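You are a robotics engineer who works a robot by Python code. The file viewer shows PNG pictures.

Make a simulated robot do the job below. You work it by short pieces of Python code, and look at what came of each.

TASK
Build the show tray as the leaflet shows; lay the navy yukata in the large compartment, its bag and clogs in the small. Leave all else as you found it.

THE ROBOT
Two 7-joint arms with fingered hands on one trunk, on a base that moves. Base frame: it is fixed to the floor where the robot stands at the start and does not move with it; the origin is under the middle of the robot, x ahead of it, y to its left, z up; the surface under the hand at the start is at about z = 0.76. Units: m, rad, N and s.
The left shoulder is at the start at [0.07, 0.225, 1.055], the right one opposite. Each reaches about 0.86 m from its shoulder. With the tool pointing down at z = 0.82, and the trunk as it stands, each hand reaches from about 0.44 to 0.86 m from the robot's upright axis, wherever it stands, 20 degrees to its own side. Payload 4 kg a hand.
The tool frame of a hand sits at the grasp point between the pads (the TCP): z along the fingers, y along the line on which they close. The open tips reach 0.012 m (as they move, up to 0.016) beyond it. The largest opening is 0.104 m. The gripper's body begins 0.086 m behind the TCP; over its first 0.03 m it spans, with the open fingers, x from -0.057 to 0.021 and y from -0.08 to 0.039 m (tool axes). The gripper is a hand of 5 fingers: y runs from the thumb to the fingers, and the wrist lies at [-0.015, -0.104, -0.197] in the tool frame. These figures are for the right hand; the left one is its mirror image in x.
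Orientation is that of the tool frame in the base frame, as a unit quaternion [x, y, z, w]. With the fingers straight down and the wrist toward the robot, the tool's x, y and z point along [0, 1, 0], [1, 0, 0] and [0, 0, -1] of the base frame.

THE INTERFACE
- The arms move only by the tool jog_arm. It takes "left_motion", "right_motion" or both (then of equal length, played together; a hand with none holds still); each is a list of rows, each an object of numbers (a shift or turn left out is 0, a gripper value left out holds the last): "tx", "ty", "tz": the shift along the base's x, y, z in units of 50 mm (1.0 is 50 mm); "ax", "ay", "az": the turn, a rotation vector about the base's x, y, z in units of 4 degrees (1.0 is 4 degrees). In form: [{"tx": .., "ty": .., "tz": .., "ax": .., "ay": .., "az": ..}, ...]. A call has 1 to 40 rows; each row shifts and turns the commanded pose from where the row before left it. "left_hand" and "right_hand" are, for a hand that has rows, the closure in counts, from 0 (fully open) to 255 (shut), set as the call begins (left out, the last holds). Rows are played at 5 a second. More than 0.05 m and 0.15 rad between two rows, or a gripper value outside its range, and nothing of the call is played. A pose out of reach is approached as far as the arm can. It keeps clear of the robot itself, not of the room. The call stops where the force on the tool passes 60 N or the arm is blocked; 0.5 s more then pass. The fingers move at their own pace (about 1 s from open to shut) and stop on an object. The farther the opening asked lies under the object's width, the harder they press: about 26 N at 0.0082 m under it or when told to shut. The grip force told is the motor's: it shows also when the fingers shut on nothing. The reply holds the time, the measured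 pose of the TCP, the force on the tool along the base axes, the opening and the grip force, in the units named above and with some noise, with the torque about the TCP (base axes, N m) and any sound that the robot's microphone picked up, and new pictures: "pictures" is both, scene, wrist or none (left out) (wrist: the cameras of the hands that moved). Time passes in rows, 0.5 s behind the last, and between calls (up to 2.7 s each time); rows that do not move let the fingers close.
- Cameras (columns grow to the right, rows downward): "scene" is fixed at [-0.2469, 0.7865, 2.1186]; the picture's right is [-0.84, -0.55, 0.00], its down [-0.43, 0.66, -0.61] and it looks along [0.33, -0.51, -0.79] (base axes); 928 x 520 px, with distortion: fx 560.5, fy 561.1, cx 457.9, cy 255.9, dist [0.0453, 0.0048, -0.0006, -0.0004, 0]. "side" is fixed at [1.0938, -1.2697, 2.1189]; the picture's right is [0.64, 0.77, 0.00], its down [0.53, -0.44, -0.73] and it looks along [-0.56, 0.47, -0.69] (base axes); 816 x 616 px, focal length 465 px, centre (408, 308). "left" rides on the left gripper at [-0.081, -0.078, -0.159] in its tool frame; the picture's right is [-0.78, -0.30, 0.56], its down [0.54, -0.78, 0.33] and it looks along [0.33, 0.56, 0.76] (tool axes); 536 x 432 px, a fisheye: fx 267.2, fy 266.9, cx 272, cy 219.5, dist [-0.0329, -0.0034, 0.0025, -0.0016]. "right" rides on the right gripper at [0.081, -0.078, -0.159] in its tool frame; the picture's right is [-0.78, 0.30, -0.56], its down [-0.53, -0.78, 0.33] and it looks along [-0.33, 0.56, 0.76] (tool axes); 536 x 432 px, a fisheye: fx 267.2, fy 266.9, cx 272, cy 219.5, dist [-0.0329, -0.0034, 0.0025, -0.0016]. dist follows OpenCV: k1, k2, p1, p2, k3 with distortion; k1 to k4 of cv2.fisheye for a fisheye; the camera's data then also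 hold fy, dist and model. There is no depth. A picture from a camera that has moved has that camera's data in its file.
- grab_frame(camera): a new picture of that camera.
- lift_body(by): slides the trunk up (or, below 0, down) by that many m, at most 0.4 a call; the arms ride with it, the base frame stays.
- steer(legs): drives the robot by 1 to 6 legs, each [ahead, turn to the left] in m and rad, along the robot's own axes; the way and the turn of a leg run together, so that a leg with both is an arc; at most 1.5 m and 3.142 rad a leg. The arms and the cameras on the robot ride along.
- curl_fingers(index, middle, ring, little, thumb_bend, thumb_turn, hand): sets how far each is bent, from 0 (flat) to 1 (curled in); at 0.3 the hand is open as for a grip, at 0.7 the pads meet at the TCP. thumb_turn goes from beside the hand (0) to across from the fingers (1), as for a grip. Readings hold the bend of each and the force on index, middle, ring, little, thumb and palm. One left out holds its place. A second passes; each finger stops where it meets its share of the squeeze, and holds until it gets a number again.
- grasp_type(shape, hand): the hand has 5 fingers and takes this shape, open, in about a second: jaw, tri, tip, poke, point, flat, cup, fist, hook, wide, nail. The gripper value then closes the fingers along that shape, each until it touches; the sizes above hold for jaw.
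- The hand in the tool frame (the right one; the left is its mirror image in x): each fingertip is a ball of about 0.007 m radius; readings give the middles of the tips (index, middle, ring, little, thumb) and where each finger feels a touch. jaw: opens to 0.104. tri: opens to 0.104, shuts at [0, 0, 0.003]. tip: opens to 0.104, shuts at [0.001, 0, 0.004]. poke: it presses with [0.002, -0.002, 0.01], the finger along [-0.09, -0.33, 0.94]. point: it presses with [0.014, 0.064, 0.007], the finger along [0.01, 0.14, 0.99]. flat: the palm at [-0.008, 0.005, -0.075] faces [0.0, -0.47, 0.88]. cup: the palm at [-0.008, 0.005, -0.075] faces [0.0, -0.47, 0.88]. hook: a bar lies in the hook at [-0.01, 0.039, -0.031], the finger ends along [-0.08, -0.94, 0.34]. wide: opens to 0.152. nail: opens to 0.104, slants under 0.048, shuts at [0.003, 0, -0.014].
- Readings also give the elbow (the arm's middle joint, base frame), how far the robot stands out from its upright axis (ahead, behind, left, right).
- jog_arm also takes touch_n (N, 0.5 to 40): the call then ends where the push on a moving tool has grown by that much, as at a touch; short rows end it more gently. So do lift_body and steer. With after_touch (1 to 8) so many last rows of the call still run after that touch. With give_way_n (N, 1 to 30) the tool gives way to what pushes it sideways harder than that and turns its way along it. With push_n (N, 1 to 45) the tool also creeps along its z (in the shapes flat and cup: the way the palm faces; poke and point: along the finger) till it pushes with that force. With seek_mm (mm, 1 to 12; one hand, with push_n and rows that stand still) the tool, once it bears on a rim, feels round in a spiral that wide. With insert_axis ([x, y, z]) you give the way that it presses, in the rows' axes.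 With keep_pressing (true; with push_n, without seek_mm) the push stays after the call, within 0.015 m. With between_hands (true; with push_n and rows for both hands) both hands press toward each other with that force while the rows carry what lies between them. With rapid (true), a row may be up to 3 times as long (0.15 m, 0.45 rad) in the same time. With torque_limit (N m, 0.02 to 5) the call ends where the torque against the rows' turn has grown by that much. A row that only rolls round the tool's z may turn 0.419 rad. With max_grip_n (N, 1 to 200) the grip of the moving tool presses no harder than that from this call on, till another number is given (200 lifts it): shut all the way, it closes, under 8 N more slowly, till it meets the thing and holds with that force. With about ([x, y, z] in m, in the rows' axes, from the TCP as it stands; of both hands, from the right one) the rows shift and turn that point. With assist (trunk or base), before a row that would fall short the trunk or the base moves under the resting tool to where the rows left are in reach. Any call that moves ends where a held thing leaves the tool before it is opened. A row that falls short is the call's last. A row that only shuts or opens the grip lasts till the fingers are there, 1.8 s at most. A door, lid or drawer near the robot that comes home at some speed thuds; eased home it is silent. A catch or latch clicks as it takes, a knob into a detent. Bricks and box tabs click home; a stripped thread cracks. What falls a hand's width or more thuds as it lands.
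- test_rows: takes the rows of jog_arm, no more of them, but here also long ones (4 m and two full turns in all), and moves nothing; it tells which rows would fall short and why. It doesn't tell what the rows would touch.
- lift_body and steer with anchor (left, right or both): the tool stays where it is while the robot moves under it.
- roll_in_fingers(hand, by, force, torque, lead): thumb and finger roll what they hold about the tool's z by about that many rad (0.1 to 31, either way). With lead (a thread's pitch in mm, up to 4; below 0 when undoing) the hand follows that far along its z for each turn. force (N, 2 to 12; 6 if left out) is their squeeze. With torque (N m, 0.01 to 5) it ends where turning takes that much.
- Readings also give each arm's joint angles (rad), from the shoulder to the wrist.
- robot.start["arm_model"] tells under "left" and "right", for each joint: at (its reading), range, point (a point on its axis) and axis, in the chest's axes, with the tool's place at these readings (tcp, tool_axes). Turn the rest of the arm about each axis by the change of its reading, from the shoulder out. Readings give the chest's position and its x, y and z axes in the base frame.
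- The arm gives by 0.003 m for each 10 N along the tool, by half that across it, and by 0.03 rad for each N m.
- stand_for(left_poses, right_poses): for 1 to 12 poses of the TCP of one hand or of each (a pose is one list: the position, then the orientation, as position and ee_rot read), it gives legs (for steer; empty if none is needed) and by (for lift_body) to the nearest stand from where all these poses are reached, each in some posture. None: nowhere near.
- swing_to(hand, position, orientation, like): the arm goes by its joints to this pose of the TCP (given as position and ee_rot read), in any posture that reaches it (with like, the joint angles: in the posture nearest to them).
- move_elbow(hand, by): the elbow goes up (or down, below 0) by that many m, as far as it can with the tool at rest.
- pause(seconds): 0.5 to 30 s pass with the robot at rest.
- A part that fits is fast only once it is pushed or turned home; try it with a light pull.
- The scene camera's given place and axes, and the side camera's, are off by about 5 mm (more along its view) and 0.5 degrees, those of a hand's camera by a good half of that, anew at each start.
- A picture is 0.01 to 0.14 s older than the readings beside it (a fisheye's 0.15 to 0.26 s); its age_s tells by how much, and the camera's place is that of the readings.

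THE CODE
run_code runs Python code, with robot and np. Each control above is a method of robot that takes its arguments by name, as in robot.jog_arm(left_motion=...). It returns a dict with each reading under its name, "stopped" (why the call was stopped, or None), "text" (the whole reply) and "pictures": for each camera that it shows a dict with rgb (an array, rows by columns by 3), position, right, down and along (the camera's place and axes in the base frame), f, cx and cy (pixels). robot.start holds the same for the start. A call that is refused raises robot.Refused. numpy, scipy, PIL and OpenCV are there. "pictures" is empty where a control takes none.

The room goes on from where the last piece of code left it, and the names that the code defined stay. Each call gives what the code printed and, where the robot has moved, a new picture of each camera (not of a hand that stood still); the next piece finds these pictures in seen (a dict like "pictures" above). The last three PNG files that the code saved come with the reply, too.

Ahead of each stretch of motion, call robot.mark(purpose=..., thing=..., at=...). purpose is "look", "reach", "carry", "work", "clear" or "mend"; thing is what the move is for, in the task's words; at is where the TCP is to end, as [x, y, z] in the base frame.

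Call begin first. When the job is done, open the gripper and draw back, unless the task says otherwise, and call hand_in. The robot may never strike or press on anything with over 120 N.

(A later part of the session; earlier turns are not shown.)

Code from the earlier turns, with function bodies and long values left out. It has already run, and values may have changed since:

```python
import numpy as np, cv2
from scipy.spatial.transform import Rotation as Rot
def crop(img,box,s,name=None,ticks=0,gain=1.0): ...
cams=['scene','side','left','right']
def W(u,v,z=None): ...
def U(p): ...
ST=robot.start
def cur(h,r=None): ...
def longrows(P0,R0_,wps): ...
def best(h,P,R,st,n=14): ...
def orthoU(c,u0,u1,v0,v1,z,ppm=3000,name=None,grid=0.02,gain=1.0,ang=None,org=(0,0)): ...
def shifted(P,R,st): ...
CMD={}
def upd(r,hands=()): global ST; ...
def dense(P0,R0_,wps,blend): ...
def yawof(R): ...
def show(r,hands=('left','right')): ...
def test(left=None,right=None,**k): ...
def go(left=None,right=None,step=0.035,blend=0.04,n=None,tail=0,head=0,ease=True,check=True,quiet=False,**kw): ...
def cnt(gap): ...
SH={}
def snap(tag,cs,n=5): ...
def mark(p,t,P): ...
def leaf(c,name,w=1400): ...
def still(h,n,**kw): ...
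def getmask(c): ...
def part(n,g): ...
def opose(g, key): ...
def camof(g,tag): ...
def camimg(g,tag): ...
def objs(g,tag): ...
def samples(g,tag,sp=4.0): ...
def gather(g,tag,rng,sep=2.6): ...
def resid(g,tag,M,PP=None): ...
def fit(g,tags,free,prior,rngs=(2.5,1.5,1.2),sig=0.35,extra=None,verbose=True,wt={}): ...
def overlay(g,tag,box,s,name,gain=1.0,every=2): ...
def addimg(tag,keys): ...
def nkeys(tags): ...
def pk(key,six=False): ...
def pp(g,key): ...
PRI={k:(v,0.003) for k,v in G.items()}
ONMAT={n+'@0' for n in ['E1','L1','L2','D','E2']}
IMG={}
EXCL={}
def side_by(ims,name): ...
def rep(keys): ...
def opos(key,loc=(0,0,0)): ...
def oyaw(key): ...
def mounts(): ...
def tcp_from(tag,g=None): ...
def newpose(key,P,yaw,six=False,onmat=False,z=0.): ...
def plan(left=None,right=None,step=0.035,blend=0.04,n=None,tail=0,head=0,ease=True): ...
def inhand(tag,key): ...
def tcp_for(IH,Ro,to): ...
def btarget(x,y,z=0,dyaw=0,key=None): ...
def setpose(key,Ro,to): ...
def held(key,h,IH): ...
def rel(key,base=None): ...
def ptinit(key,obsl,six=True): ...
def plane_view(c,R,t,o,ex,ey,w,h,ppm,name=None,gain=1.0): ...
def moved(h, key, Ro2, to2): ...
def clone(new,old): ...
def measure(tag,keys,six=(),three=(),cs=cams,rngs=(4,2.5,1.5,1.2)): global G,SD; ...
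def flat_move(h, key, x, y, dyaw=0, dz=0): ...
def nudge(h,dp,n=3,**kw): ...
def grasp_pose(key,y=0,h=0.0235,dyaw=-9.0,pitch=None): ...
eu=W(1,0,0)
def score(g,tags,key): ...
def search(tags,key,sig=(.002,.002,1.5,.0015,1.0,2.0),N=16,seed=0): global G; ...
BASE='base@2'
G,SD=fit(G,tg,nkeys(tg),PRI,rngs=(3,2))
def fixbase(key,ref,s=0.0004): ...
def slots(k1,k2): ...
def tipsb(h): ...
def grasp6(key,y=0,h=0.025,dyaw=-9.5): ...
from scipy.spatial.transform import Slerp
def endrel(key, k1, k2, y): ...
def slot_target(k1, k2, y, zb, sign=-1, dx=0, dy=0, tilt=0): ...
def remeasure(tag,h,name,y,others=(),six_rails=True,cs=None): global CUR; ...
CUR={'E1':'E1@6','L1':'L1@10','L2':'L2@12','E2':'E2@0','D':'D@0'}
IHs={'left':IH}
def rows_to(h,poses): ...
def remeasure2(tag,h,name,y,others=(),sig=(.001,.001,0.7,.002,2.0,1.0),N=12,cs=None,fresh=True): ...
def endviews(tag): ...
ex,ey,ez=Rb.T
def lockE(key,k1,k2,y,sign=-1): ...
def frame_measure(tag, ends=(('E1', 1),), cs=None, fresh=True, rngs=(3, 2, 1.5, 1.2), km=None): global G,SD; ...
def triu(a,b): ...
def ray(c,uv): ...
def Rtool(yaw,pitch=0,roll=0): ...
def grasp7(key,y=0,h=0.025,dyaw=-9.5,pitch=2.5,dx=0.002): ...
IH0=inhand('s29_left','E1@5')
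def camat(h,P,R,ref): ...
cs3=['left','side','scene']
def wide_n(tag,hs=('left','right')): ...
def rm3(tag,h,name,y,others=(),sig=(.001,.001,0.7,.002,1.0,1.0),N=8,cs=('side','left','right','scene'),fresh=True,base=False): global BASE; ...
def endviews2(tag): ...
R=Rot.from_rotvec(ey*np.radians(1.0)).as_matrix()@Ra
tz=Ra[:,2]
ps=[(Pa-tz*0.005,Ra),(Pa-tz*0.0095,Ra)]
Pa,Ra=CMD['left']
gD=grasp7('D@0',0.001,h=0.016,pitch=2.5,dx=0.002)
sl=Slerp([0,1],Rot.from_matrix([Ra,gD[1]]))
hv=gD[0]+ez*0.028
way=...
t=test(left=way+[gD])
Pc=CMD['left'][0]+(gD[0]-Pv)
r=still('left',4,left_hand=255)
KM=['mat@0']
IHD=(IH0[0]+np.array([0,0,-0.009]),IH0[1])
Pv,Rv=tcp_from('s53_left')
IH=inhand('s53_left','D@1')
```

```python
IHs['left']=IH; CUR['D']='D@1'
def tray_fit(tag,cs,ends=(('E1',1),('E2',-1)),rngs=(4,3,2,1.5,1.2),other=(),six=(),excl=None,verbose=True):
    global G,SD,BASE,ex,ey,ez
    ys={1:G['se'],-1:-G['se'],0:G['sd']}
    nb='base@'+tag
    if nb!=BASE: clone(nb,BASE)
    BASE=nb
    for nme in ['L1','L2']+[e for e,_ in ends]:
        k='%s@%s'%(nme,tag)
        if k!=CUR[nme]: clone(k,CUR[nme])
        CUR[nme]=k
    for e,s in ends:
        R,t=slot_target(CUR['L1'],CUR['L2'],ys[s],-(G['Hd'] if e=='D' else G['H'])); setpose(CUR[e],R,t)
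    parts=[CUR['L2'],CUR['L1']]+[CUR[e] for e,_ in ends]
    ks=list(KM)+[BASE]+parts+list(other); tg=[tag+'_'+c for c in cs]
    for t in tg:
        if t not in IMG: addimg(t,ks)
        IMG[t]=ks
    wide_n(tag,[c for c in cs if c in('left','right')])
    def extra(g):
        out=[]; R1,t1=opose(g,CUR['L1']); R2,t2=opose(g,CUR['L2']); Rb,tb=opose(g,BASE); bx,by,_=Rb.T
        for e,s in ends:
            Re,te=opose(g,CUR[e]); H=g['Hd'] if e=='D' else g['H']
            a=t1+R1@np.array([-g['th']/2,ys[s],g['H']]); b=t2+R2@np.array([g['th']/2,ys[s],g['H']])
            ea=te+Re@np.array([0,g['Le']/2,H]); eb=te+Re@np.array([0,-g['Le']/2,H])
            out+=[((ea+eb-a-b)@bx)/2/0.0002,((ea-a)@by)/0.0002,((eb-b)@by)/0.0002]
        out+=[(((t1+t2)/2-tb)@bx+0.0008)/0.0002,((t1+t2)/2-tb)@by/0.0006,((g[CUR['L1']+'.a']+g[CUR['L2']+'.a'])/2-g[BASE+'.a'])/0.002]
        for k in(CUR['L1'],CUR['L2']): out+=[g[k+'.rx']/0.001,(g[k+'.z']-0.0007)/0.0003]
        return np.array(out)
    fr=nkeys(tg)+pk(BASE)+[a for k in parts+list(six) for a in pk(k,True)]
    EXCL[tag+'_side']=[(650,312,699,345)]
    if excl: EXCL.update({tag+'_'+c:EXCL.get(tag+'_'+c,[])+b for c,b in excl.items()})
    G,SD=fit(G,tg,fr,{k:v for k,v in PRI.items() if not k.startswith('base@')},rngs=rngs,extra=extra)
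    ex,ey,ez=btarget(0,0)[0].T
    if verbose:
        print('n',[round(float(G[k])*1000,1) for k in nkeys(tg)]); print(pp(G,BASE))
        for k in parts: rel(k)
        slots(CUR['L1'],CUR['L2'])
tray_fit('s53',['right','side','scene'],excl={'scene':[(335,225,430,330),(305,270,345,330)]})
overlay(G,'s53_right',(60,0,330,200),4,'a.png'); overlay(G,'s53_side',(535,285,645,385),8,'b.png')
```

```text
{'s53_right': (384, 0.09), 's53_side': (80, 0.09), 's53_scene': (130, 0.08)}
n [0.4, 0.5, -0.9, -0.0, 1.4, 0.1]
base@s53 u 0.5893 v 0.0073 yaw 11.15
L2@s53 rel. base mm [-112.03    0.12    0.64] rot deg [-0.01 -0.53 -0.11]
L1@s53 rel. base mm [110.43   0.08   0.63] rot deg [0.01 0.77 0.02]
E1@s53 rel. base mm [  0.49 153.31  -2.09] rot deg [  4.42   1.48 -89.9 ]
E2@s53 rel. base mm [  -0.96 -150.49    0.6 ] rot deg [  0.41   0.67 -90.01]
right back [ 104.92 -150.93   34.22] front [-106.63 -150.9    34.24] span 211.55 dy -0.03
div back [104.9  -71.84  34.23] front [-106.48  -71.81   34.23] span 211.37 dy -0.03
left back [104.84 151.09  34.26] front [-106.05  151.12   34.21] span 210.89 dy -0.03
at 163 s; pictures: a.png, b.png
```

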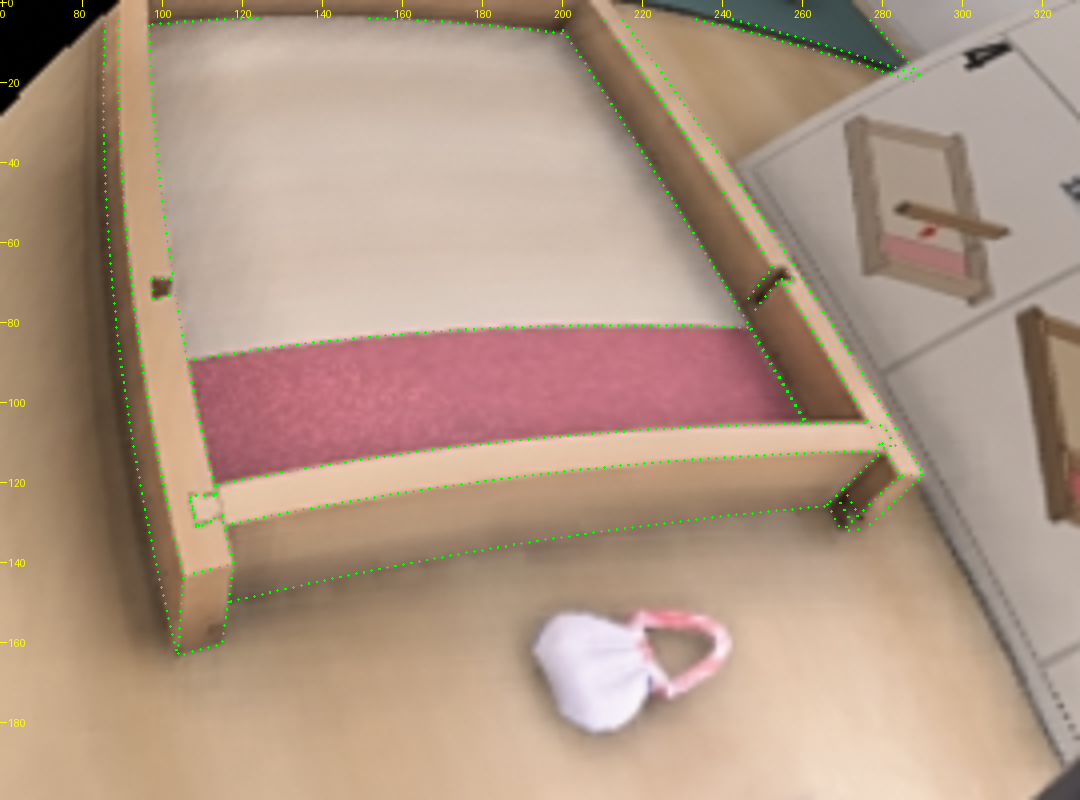

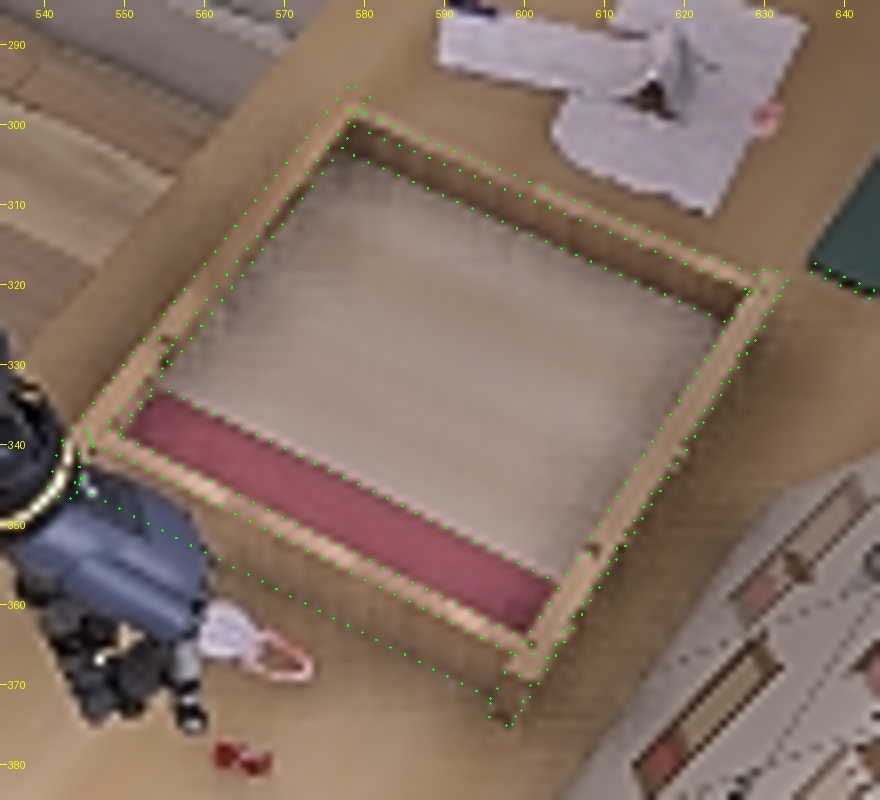

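```python
setpose(CUR['E1'],*slot_target(CUR['L1'],CUR['L2'],G['se'],-G['H']))
Ro,to=slot_target(CUR['L1'],CUR['L2'],G['sd'],0.007,dx=0.0,tilt=-0.3)
Pt,Rt=tcp_for(IH,Ro,to); Pt=Pt-np.array([0.0005,0.001,0])
Pa,Ra=CMD['left']; sl=Slerp([0,1],Rot.from_matrix([Ra,Rt]))
way=[(Pa+ez*0.045-eu*0.005,Ra),(W(0.80,0.35,0.85),sl(0.2).as_matrix()),(W(0.63,0.16,0.855),sl(0.85).as_matrix()),(Pt+ez*0.025+ey*0.02,Rt),(Pt,Rt)]
t=test(left=way); print(t,yawof(Rt))
if 'every row' in t:
    mark('carry','divider',Pt)
    r=go(left=way,tail=3,step=0.035,blend=0.06)
    def rm4(tag,sig=(.001,.001,0.7,.001,1.0,1.0),N=8,fresh=True,rails=True):
        cs=['side','left','right','scene']
        if fresh: snap(tag,cs,5)
        k='D@'+tag
        if k!=CUR['D']: clone(k,CUR['D'])
        CUR['D']=k
        ks=list(KM)+[BASE,CUR['E1'],CUR['E2'],CUR['L1'],CUR['L2'],k]
        for c in cs:
            if tag+'_'+c not in IMG: addimg(tag+'_'+c,ks)
        wide_n(tag); EXCL[tag+'_scene']=[(285,190,430,330)]
        measure(tag,ks[:-1],cs=cs,rngs=(4,2.5,1.5))
        Pv,Rv=tcp_from(tag+'_left'); setpose(k,Rv@IHs['left'][1],Pv+Rv@IHs['left'][0])
        for c in cs: IMG[tag+'_'+c]=ks
        search([tag+'_'+c for c in cs],k,sig,N)
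        measure(tag,ks,six=[k],cs=cs,rngs=(2,1.5,1.2,1.2)); rel(k)
        IHs['left']=inhand(tag+'_left',k)
        return endrel(k,CUR['L1'],CUR['L2'],G['sd'])
    o=rm4('s54',sig=(.002,.002,1.5,.0015,1.0,1.5),N=12)
    def endviews3(tag):
        side_by([overlay(G,tag+'_left',(380,140,445,230),10,None,1.1,2),overlay(G,tag+'_left',(170,310,260,380),10,None,1.1,2)],'a.png')
        side_by([overlay(G,tag+'_right',(80,35,150,105),10,None,1.0,2),overlay(G,tag+'_right',(220,30,295,100),10,None,1.0,2)],'c.png')
    endviews3('s54')
```

```text
every row is in reach -86.08103289266204
  > left joints allow a turn about the tool's z of: [3.316, -2.094]
left uvz [ 0.592  -0.0644  0.8155] yaw -85.99 err mm [ 0.2  1.3 -0.9] rot [0.4  0.15 0.09] F [-0.8 -0.5 -0.1] M [-0.03 -0.03 -0.01] gap 0.0034 grip 26.2 [13.8, 7.6, 3.9, 0.3, 25.7, 0.0] elbow [0.5  0.33 0.93]
t 168.9 base [0.2336, -0.0004, -0.001] chest z 1.1732
{'s54_side': (85, 0.13), 's54_left': (315, 0.07), 's54_right': (335, 0.14), 's54_scene': (91, 0.14)}
n [-0.9, 2.4, -1.3, -5.1, -1.8, 0.9, 0.5, 0.4, -1.0, 0.0, 1.3, 0.2]
scores [171, 170, 170, 170, 170, 158, 154, 105, 87, 86, 84, 73]
{'s54_side': (86, 0.08), 's54_left': (425, 0.1), 's54_right': (410, 0.16), 's54_scene': (91, 0.16)}
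n [-0.8, 2.6, -1.5, -5.8, -1.2, 1.4, 0.4, 0.4, -1.0, 0.0, 1.0, 0.0]
D@s54 rel. base mm [ -0.4  -71.87  41.57] rot deg [  0.3    1.17 -89.35]
body bottom back [-0.19  1.17  6.34] front [ 0.98 -1.27  8.34]
tenon bottom back [-0.16  1.12  9.38] front [ 1.   -1.32 11.38]
at 169 s; pictures: scene, left, side, a.png, c.png
```

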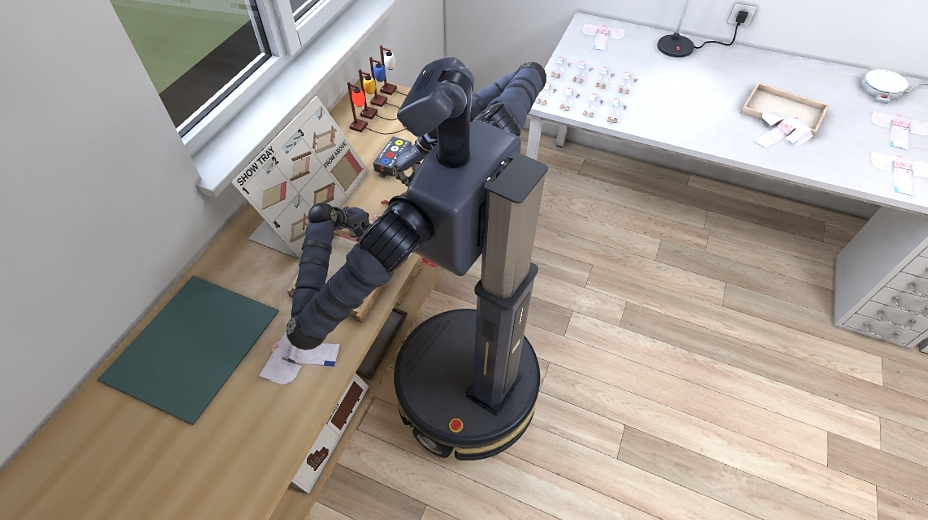

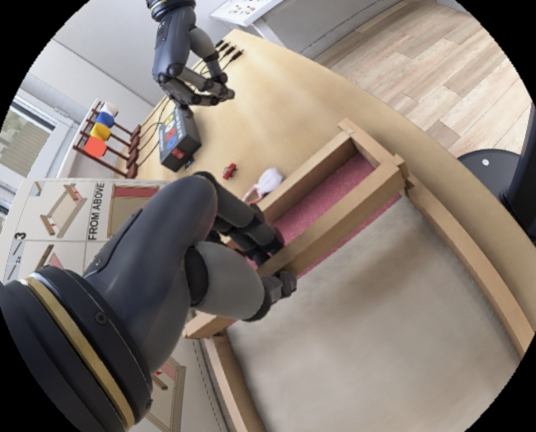

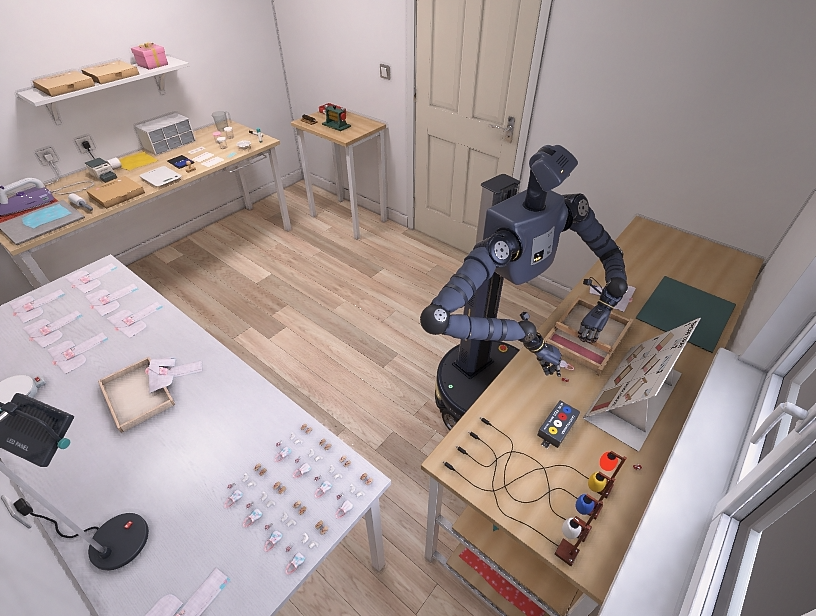

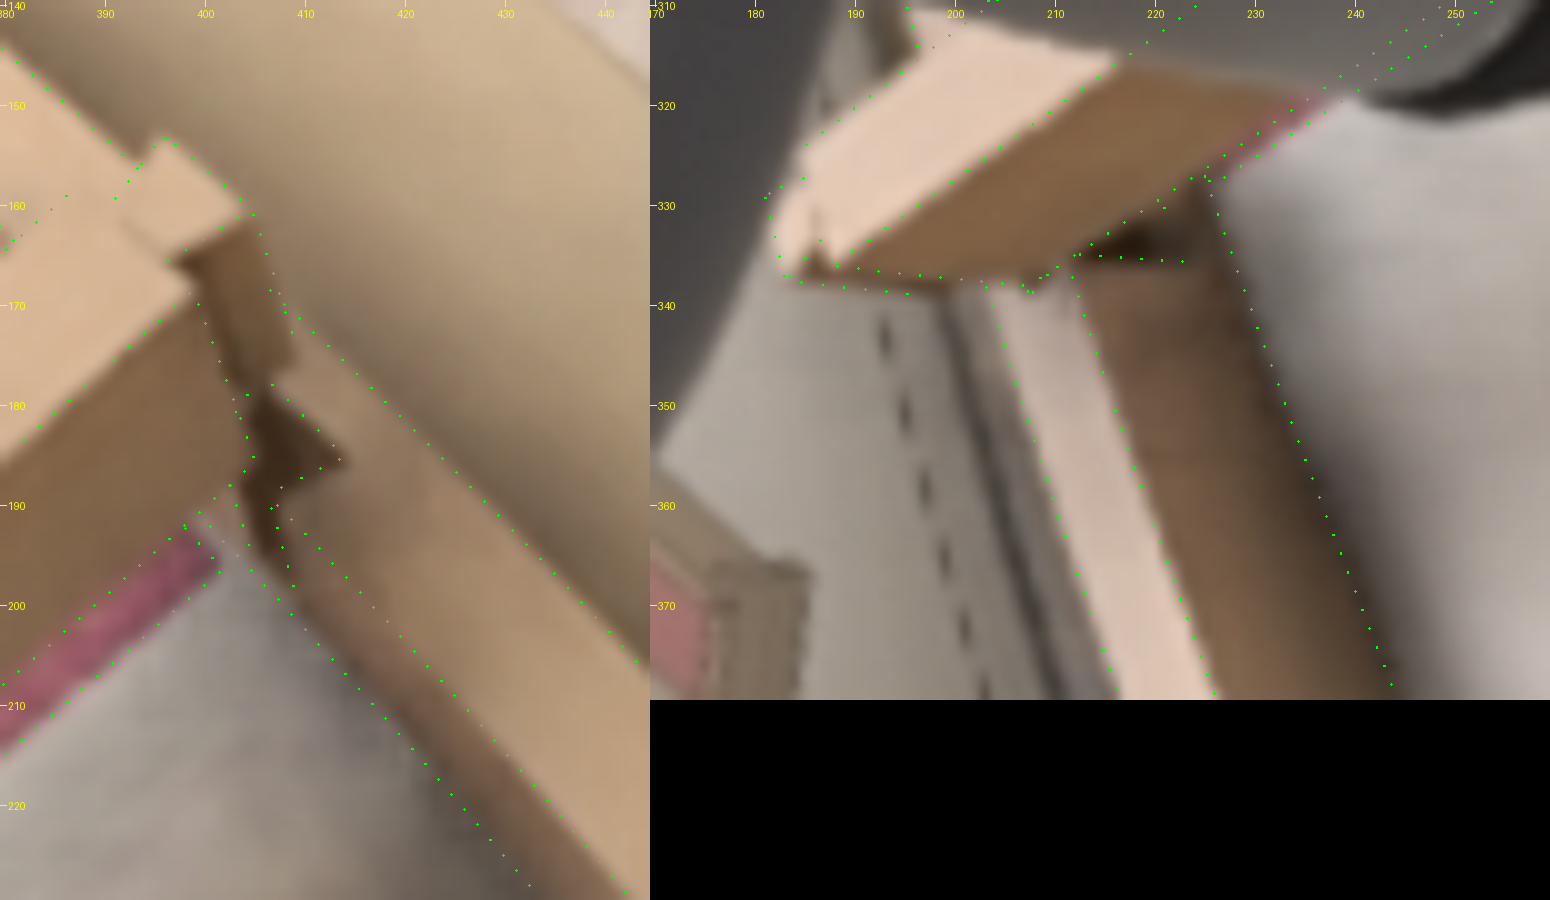

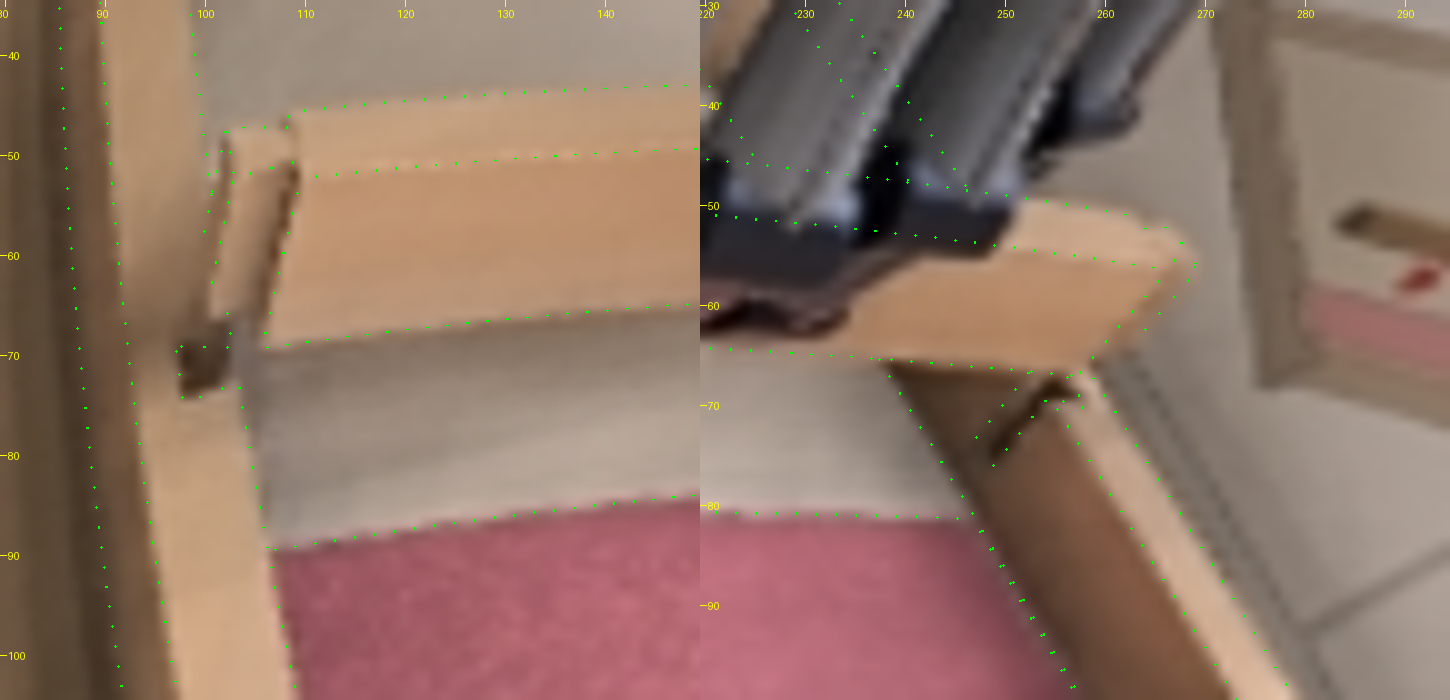

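```python
Ro,to=slot_target(CUR['L1'],CUR['L2'],G['sd'],0.0,dx=-0.0005,dy=0.0003,tilt=0.65)
P,R=moved('left',CUR['D'],Ro,to)
print((P-CMD['left'][0])*1000,np.degrees(Rot.from_matrix(R@CMD['left'][1].T).as_rotvec()))
Pa,Ra=CMD['left']
ps=[(np.r_[P[:2],Pa[2]-0.002],R),(P+ez*0.002,R),(P,R)]; ps+=[ps[-1]]*2
mark('work','divider',P)
r=robot.jog_arm(left_motion=rows_to('left',ps)); CMD['left']=ps[-1]; upd(r); show(r,['left']); print(r.get('left_mean force'))
o=rm4('s55',sig=(.0005,.0005,0.5,.001,0.7,0.7),N=6); endviews3('s55')
```

```text
[-0.9746  0.4089 -7.3242] [-0.9446 -0.0862 -0.6545]
  > left joints allow a turn about the tool's z of: [3.316, -2.269]
left uvz [ 0.5904 -0.0635  0.8097] yaw -86.56 err mm [-0.5  1.7  0.7] rot [0.22 0.33 0.16] F [-0.5 -1.1  0.7] M [-0.01 -0.04  0.  ] gap 0.0025 grip 26.0 [11.5, 6.0, 4.5, 3.4, 22.7, 0.1] elbow [0.5  0.33 0.94]
t 170.4 base [0.2336, -0.0004, -0.001] chest z 1.1732
[-0.29, -0.07, 0.06]
{'s55_side': (86, 0.26), 's55_left': (301, 0.07), 's55_right': (332, 0.14), 's55_scene': (91, 0.14)}
n [-1.5, 0.7, -0.7, -6.6, -2.0, -1.3, -0.8, 0.6, -0.5, -0.4, 1.3, -2.0]
scores [34, 32, 32, 32, 31, 29]
{'s55_side': (82, 0.19), 's55_left': (296, 0.1), 's55_right': (367, 0.17), 's55_scene': (91, 0.16)}
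n [-1.5, 0.8, -0.8, -6.8, -1.7, -1.0, -0.8, 0.5, -0.6, -0.4, 1.1, -1.9]
D@s55 rel. base mm [ -4.15 -71.36  34.63] rot deg [ -2.2    0.22 -88.06]
body bottom back [-4.03  4.   -2.48] front [-2.69 -3.06  3.27]
tenon bottom back [-3.94  4.06  0.57] front [-2.61 -3.    6.31]
at 170 s; pictures: scene, left, side, a.png, c.png
```

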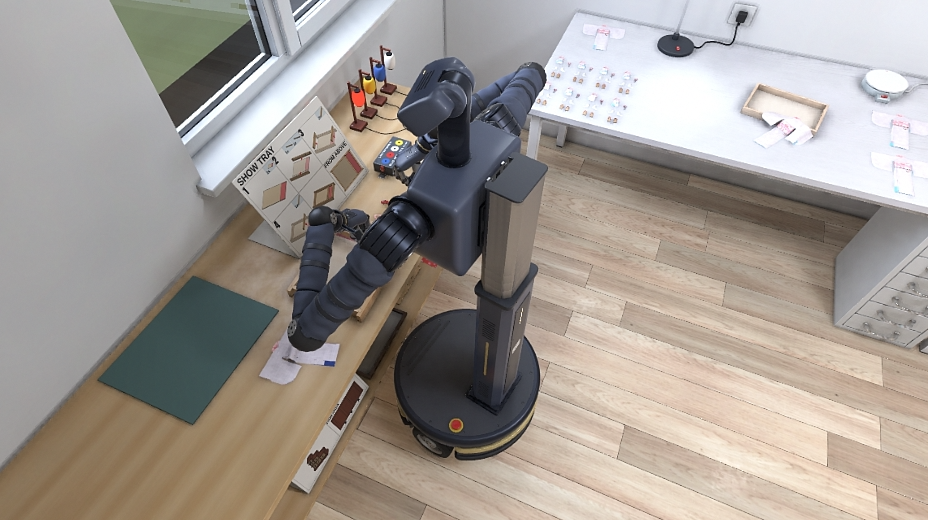

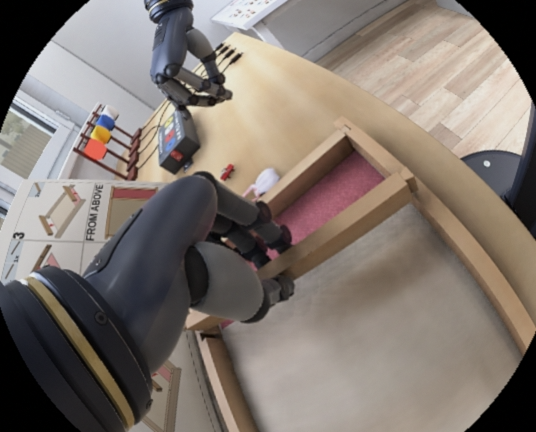

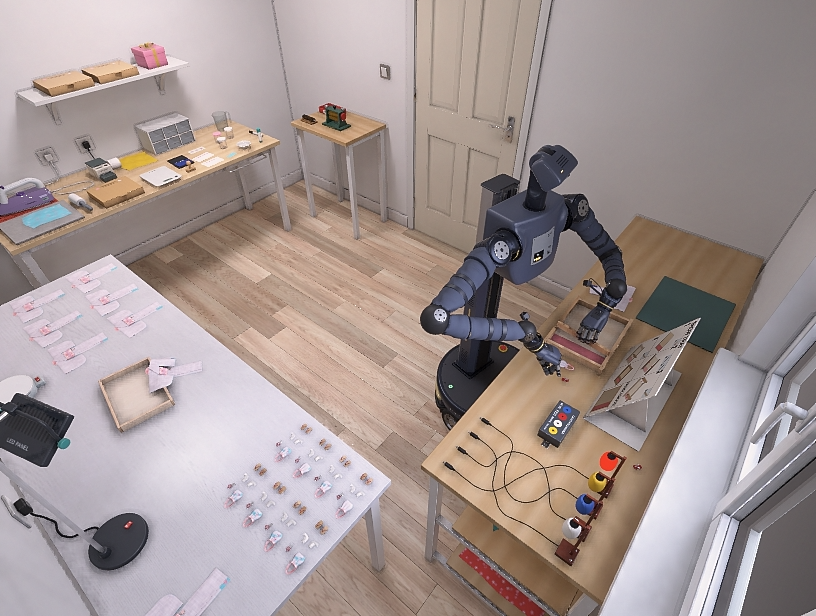

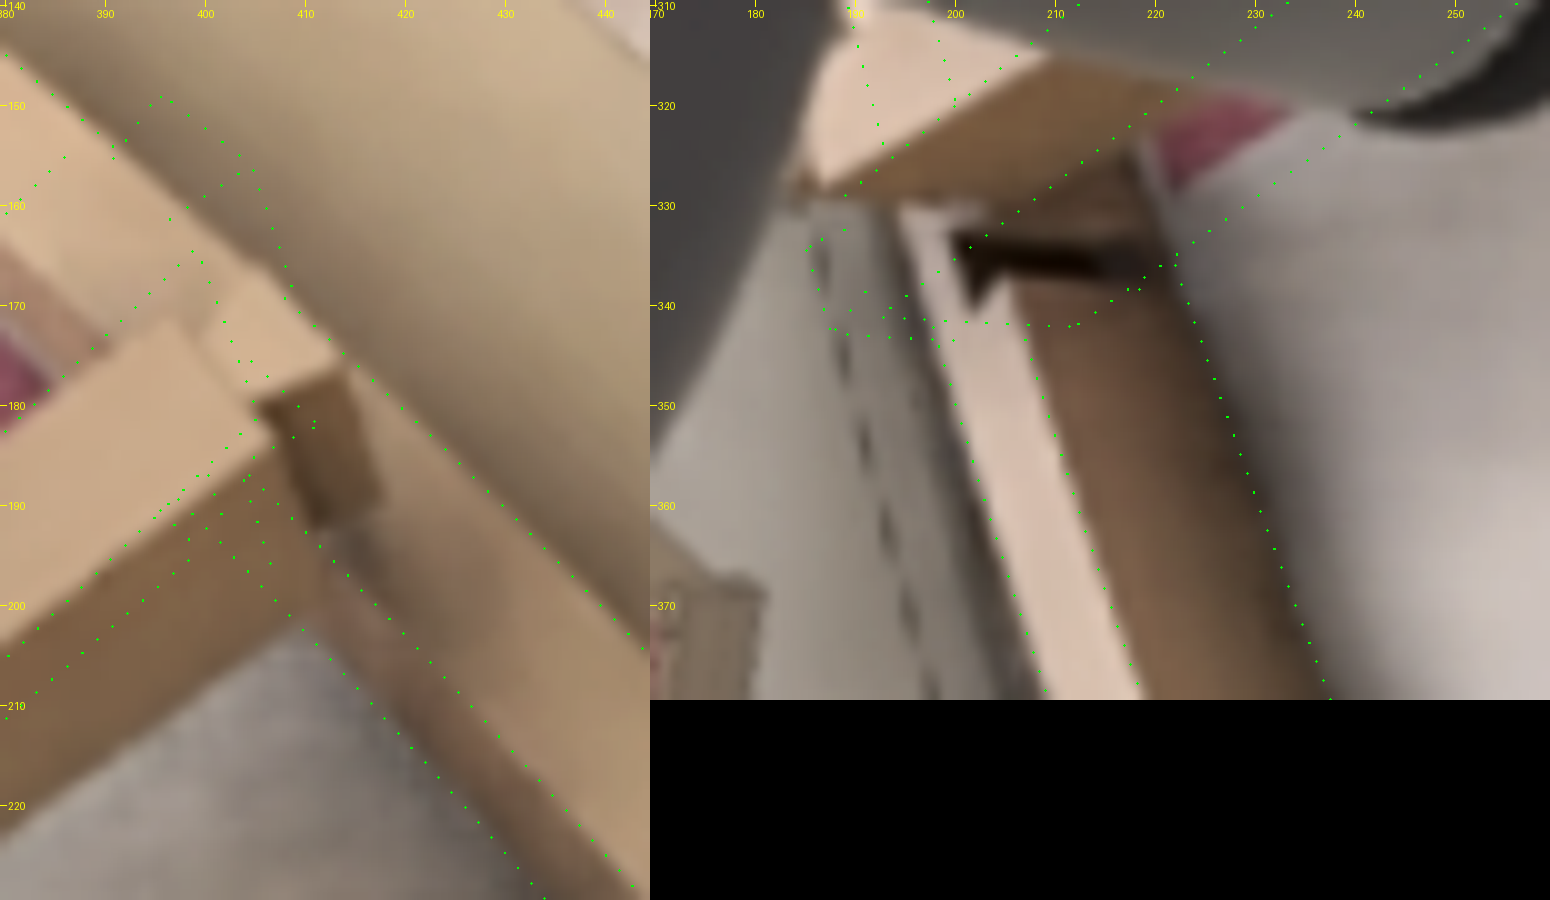

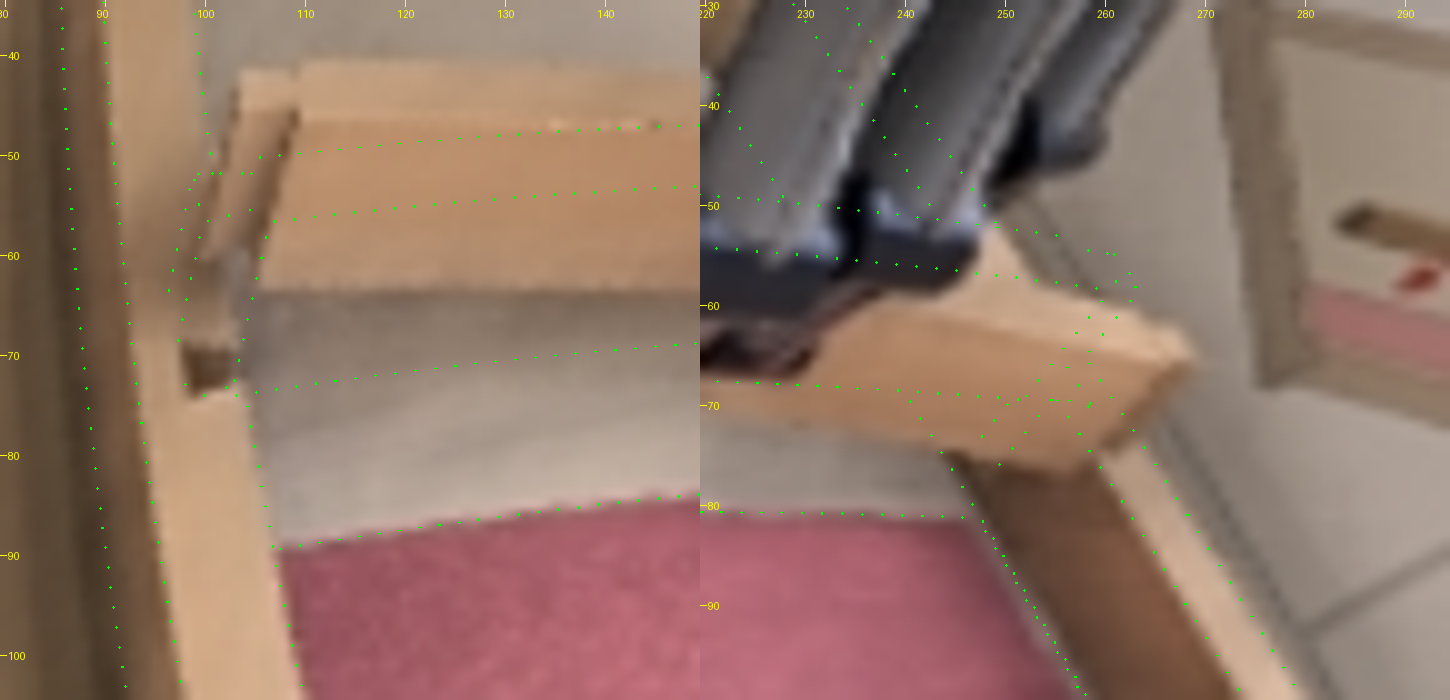

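```python
t2,L2_,H_=G['th']/2,G['Le']/2,G['Hd']; k=CUR['D']
ptinit(k,[('s55_left',(t2,-L2_,H_),(396.5,171.5)),('s55_left',(-t2,-L2_,H_),(407,183)),('s55_left',(-t2,-L2_,0),(411.5,201)),('s55_left',(-t2,L2_,H_),(186.5,328)),('s55_right',(t2,-L2_,0),(105,63.3)),('s55_right',(t2,-L2_,H_),(109.3,46))])
rel(k); IHs['left']=inhand('s55_left',k)
o=rm4('s55',sig=(.0007,.0007,0.5,.001,0.7,1.0),N=8,fresh=False); endviews3('s55')
print(IHs['left'][0]*1000,np.degrees(Rot.from_matrix(IHs['left'][1]@IH0[1].T).as_rotvec()))
print(ST['left_fingertips'],ST['left_touch'])
```

```text
pt res [-0.4 -0.5 -0.2  1.1  1.5 -0.9 -0.3  0.   0.4  0.   0.6  0.5]
D@s55 rel. base mm [  0.57 -71.06  34.68] rot deg [ -2.09   1.92 -96.56]
{'s55_side': (86, 0.26), 's55_left': (301, 0.07), 's55_right': (332, 0.14), 's55_scene': (91, 0.14)}
n [-1.5, 0.7, -0.7, -6.6, -2.0, -1.3, -0.8, 0.6, -0.5, -0.5, 1.4, -1.9]
scores [154, 154, 154, 153, 153, 153, 153, 153]
{'s55_side': (84, 0.2), 's55_left': (373, 0.09), 's55_right': (415, 0.16), 's55_scene': (91, 0.16)}
n [-1.4, 1.0, -0.9, -7.5, -1.2, -0.8, -0.9, 0.5, -0.5, -0.3, 1.0, -2.1]
D@s55 rel. base mm [  0.36 -70.75  34.92] rot deg [ -1.89   1.83 -96.32]
body bottom back [ -0.15 -10.51  -3.58] front [ 2.45 12.65  4.96]
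tenon bottom back [ -0.03 -10.52  -0.54] front [ 2.57 12.65  8.  ]
[ 0.7597 -1.4302 15.8654] [ 0.3092 -2.832   7.4494]
[[-0.0077, 0.0104, 0.0042], [0.011, 0.0088, 0.0028], [0.0277, 0.0094, 0.0001], [0.0428, 0.0056, -0.0128], [0.004, -0.011, 0.003]] [[-0.0086, 0.0069, 0.0049], [0.011, 0.0052, 0.0021], [0.0265, 0.0049, -0.0003], [0.0439, 0.0045, -0.0075], [0.0042, -0.0064, 0.0035]]
at 170 s; pictures: a.png, c.png
```

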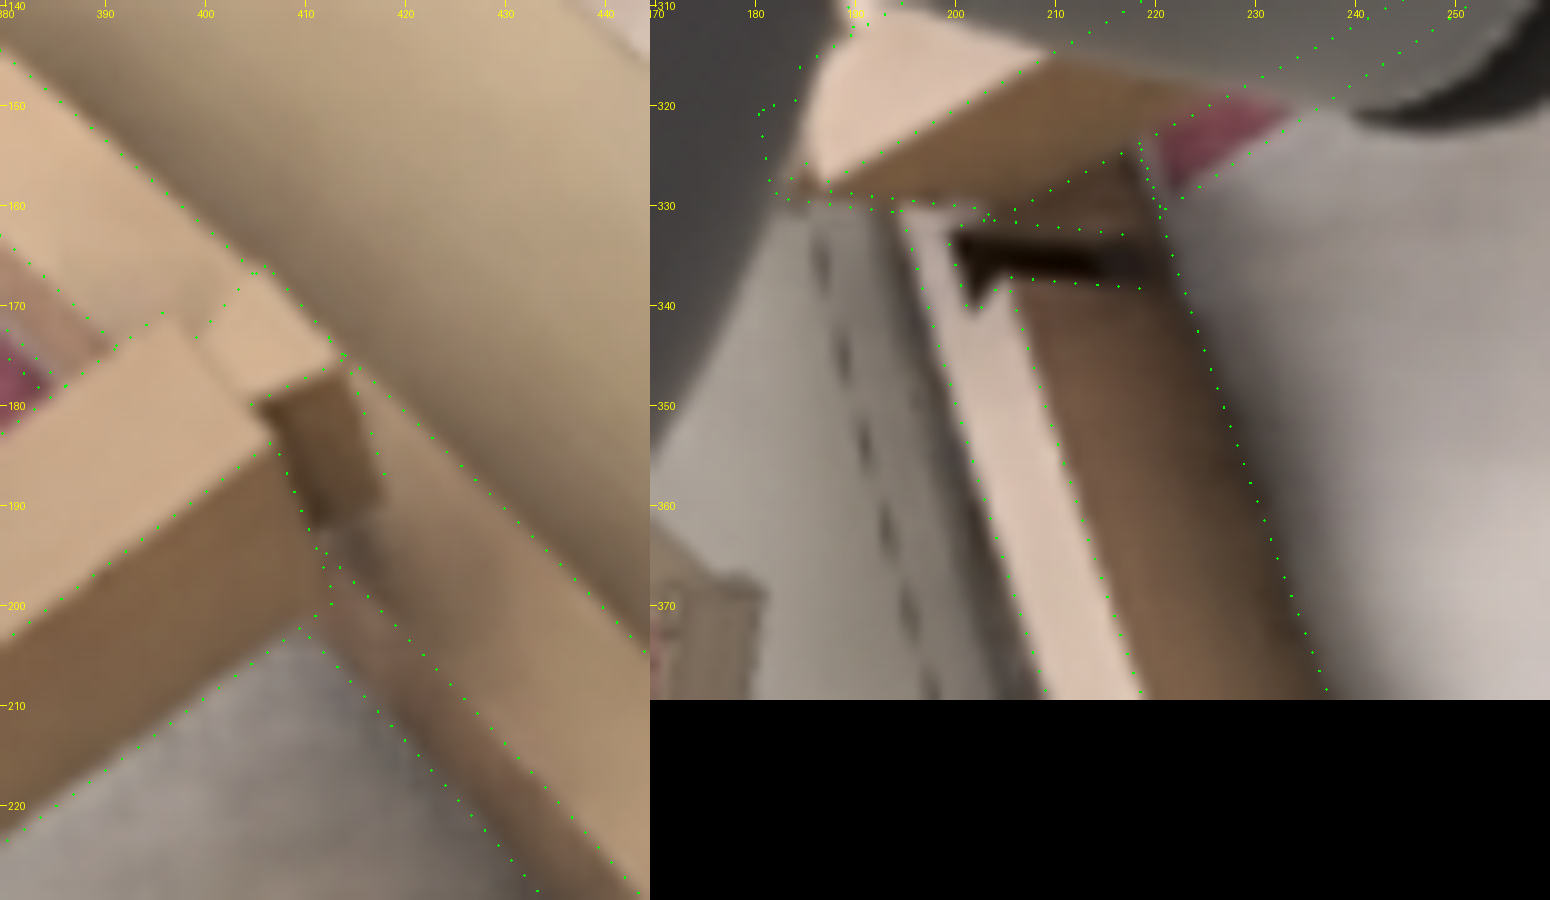

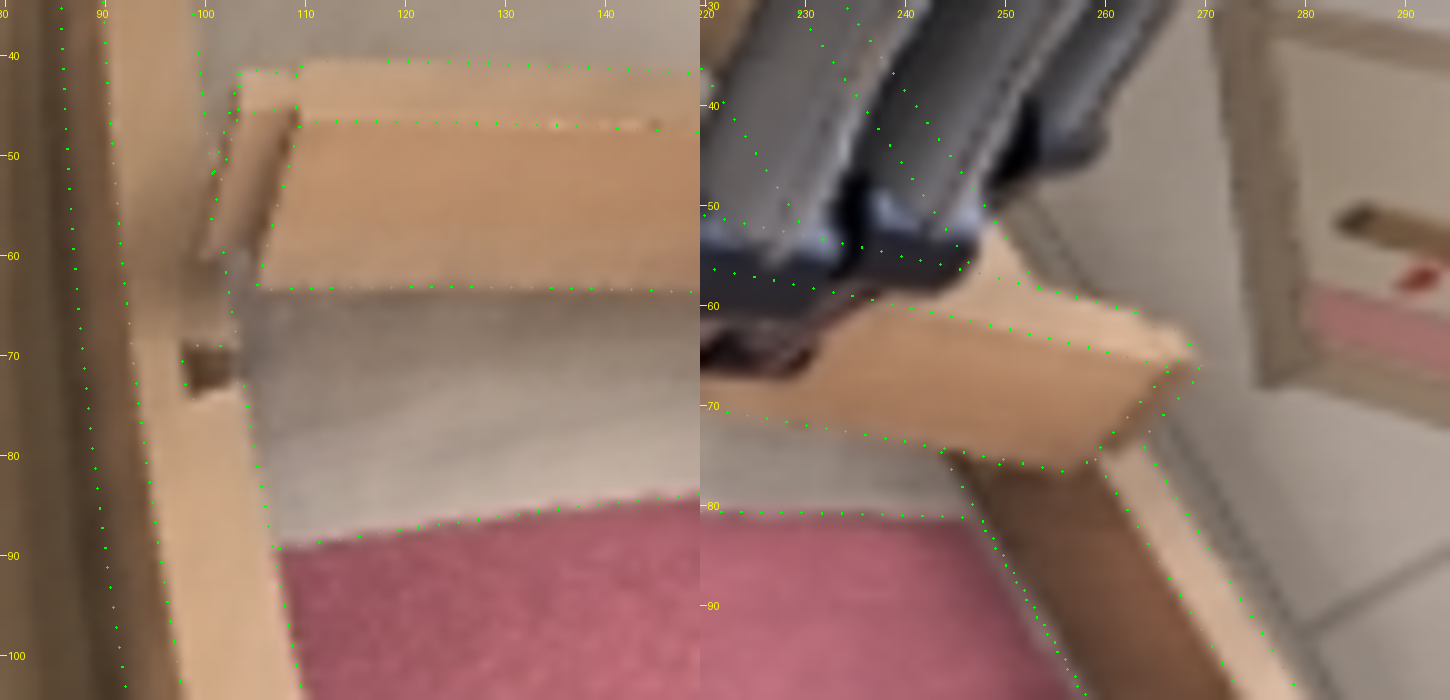

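```python
Ro,to=slot_target(CUR['L1'],CUR['L2'],G['sd'],-0.0003,dx=0.0,dy=0.0,tilt=0.7)
P,R=moved('left',CUR['D'],Ro,to)
print((P-CMD['left'][0])*1000,np.degrees(Rot.from_matrix(R@CMD['left'][1].T).as_rotvec()))
Pa,Ra=CMD['left']; sl=Slerp([0,1],Rot.from_matrix([Ra,R]))
ps=[(Pa+(P-Pa)*f+ez*dz-ex*dx,sl(f).as_matrix()) for f,dz,dx in((0.1,0.0012,0.0005),(0.4,0.0012,0.0005),(0.75,0.0008,0.0003),(1,0,0))]; ps+=[ps[-1]]*2
mark('mend','divider',P)
r=robot.jog_arm(left_motion=rows_to('left',ps)); CMD['left']=ps[-1]; upd(r); show(r,['left']); print(r.get('left_mean force'))
o=rm4('s56',sig=(.0007,.0007,0.7,.001,0.7,1.0),N=8); endviews3('s56')
```

```text
[-1.1531 -1.3438 -0.9942] [ 0.3924 -1.591   6.3253]
  > left joints allow a turn about the tool's z of: [3.665, -2.094]
left uvz [ 0.5887 -0.0655  0.8076] yaw -80.28 err mm [-0.8  0.7 -0.4] rot [0.4  0.27 0.21] F [ 0.1 -0.6 -1. ] M [ 0.    0.02 -0.01] gap 0.0032 grip 26.3 [14.0, 5.3, 3.9, 0.0, 23.5, 0.0] elbow [0.49 0.33 0.93]
t 171.7 base [0.2336, -0.0004, -0.001] chest z 1.1732
[0.26, -0.02, -0.18]
{'s56_side': (84, 0.14), 's56_left': (291, 0.08), 's56_right': (337, 0.14), 's56_scene': (91, 0.14)}
n [-1.8, 0.3, -0.4, -4.4, -5.1, -2.4, -1.0, 0.5, -0.5, -0.4, 1.3, -2.2]
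scores [134, 76, 76, 73, 73, 73, 43, 39]
{'s56_side': (91, 0.18), 's56_left': (399, 0.1), 's56_right': (403, 0.17), 's56_scene': (91, 0.16)}
n [-2.1, 0.7, -0.7, -5.2, -5.6, -1.1, -1.0, 0.5, -0.5, -0.4, 1.2, -2.1]
D@s56 rel. base mm [ -2.18 -74.01  33.91] rot deg [ -0.56  -0.15 -85.61]
body bottom back [-2.27  5.88 -0.83] front [ -0.51 -10.25   0.19]
tenon bottom back [-2.26  5.91  2.21] front [ -0.5  -10.22   3.23]
at 172 s; pictures: scene, left, side, a.png, c.png
```

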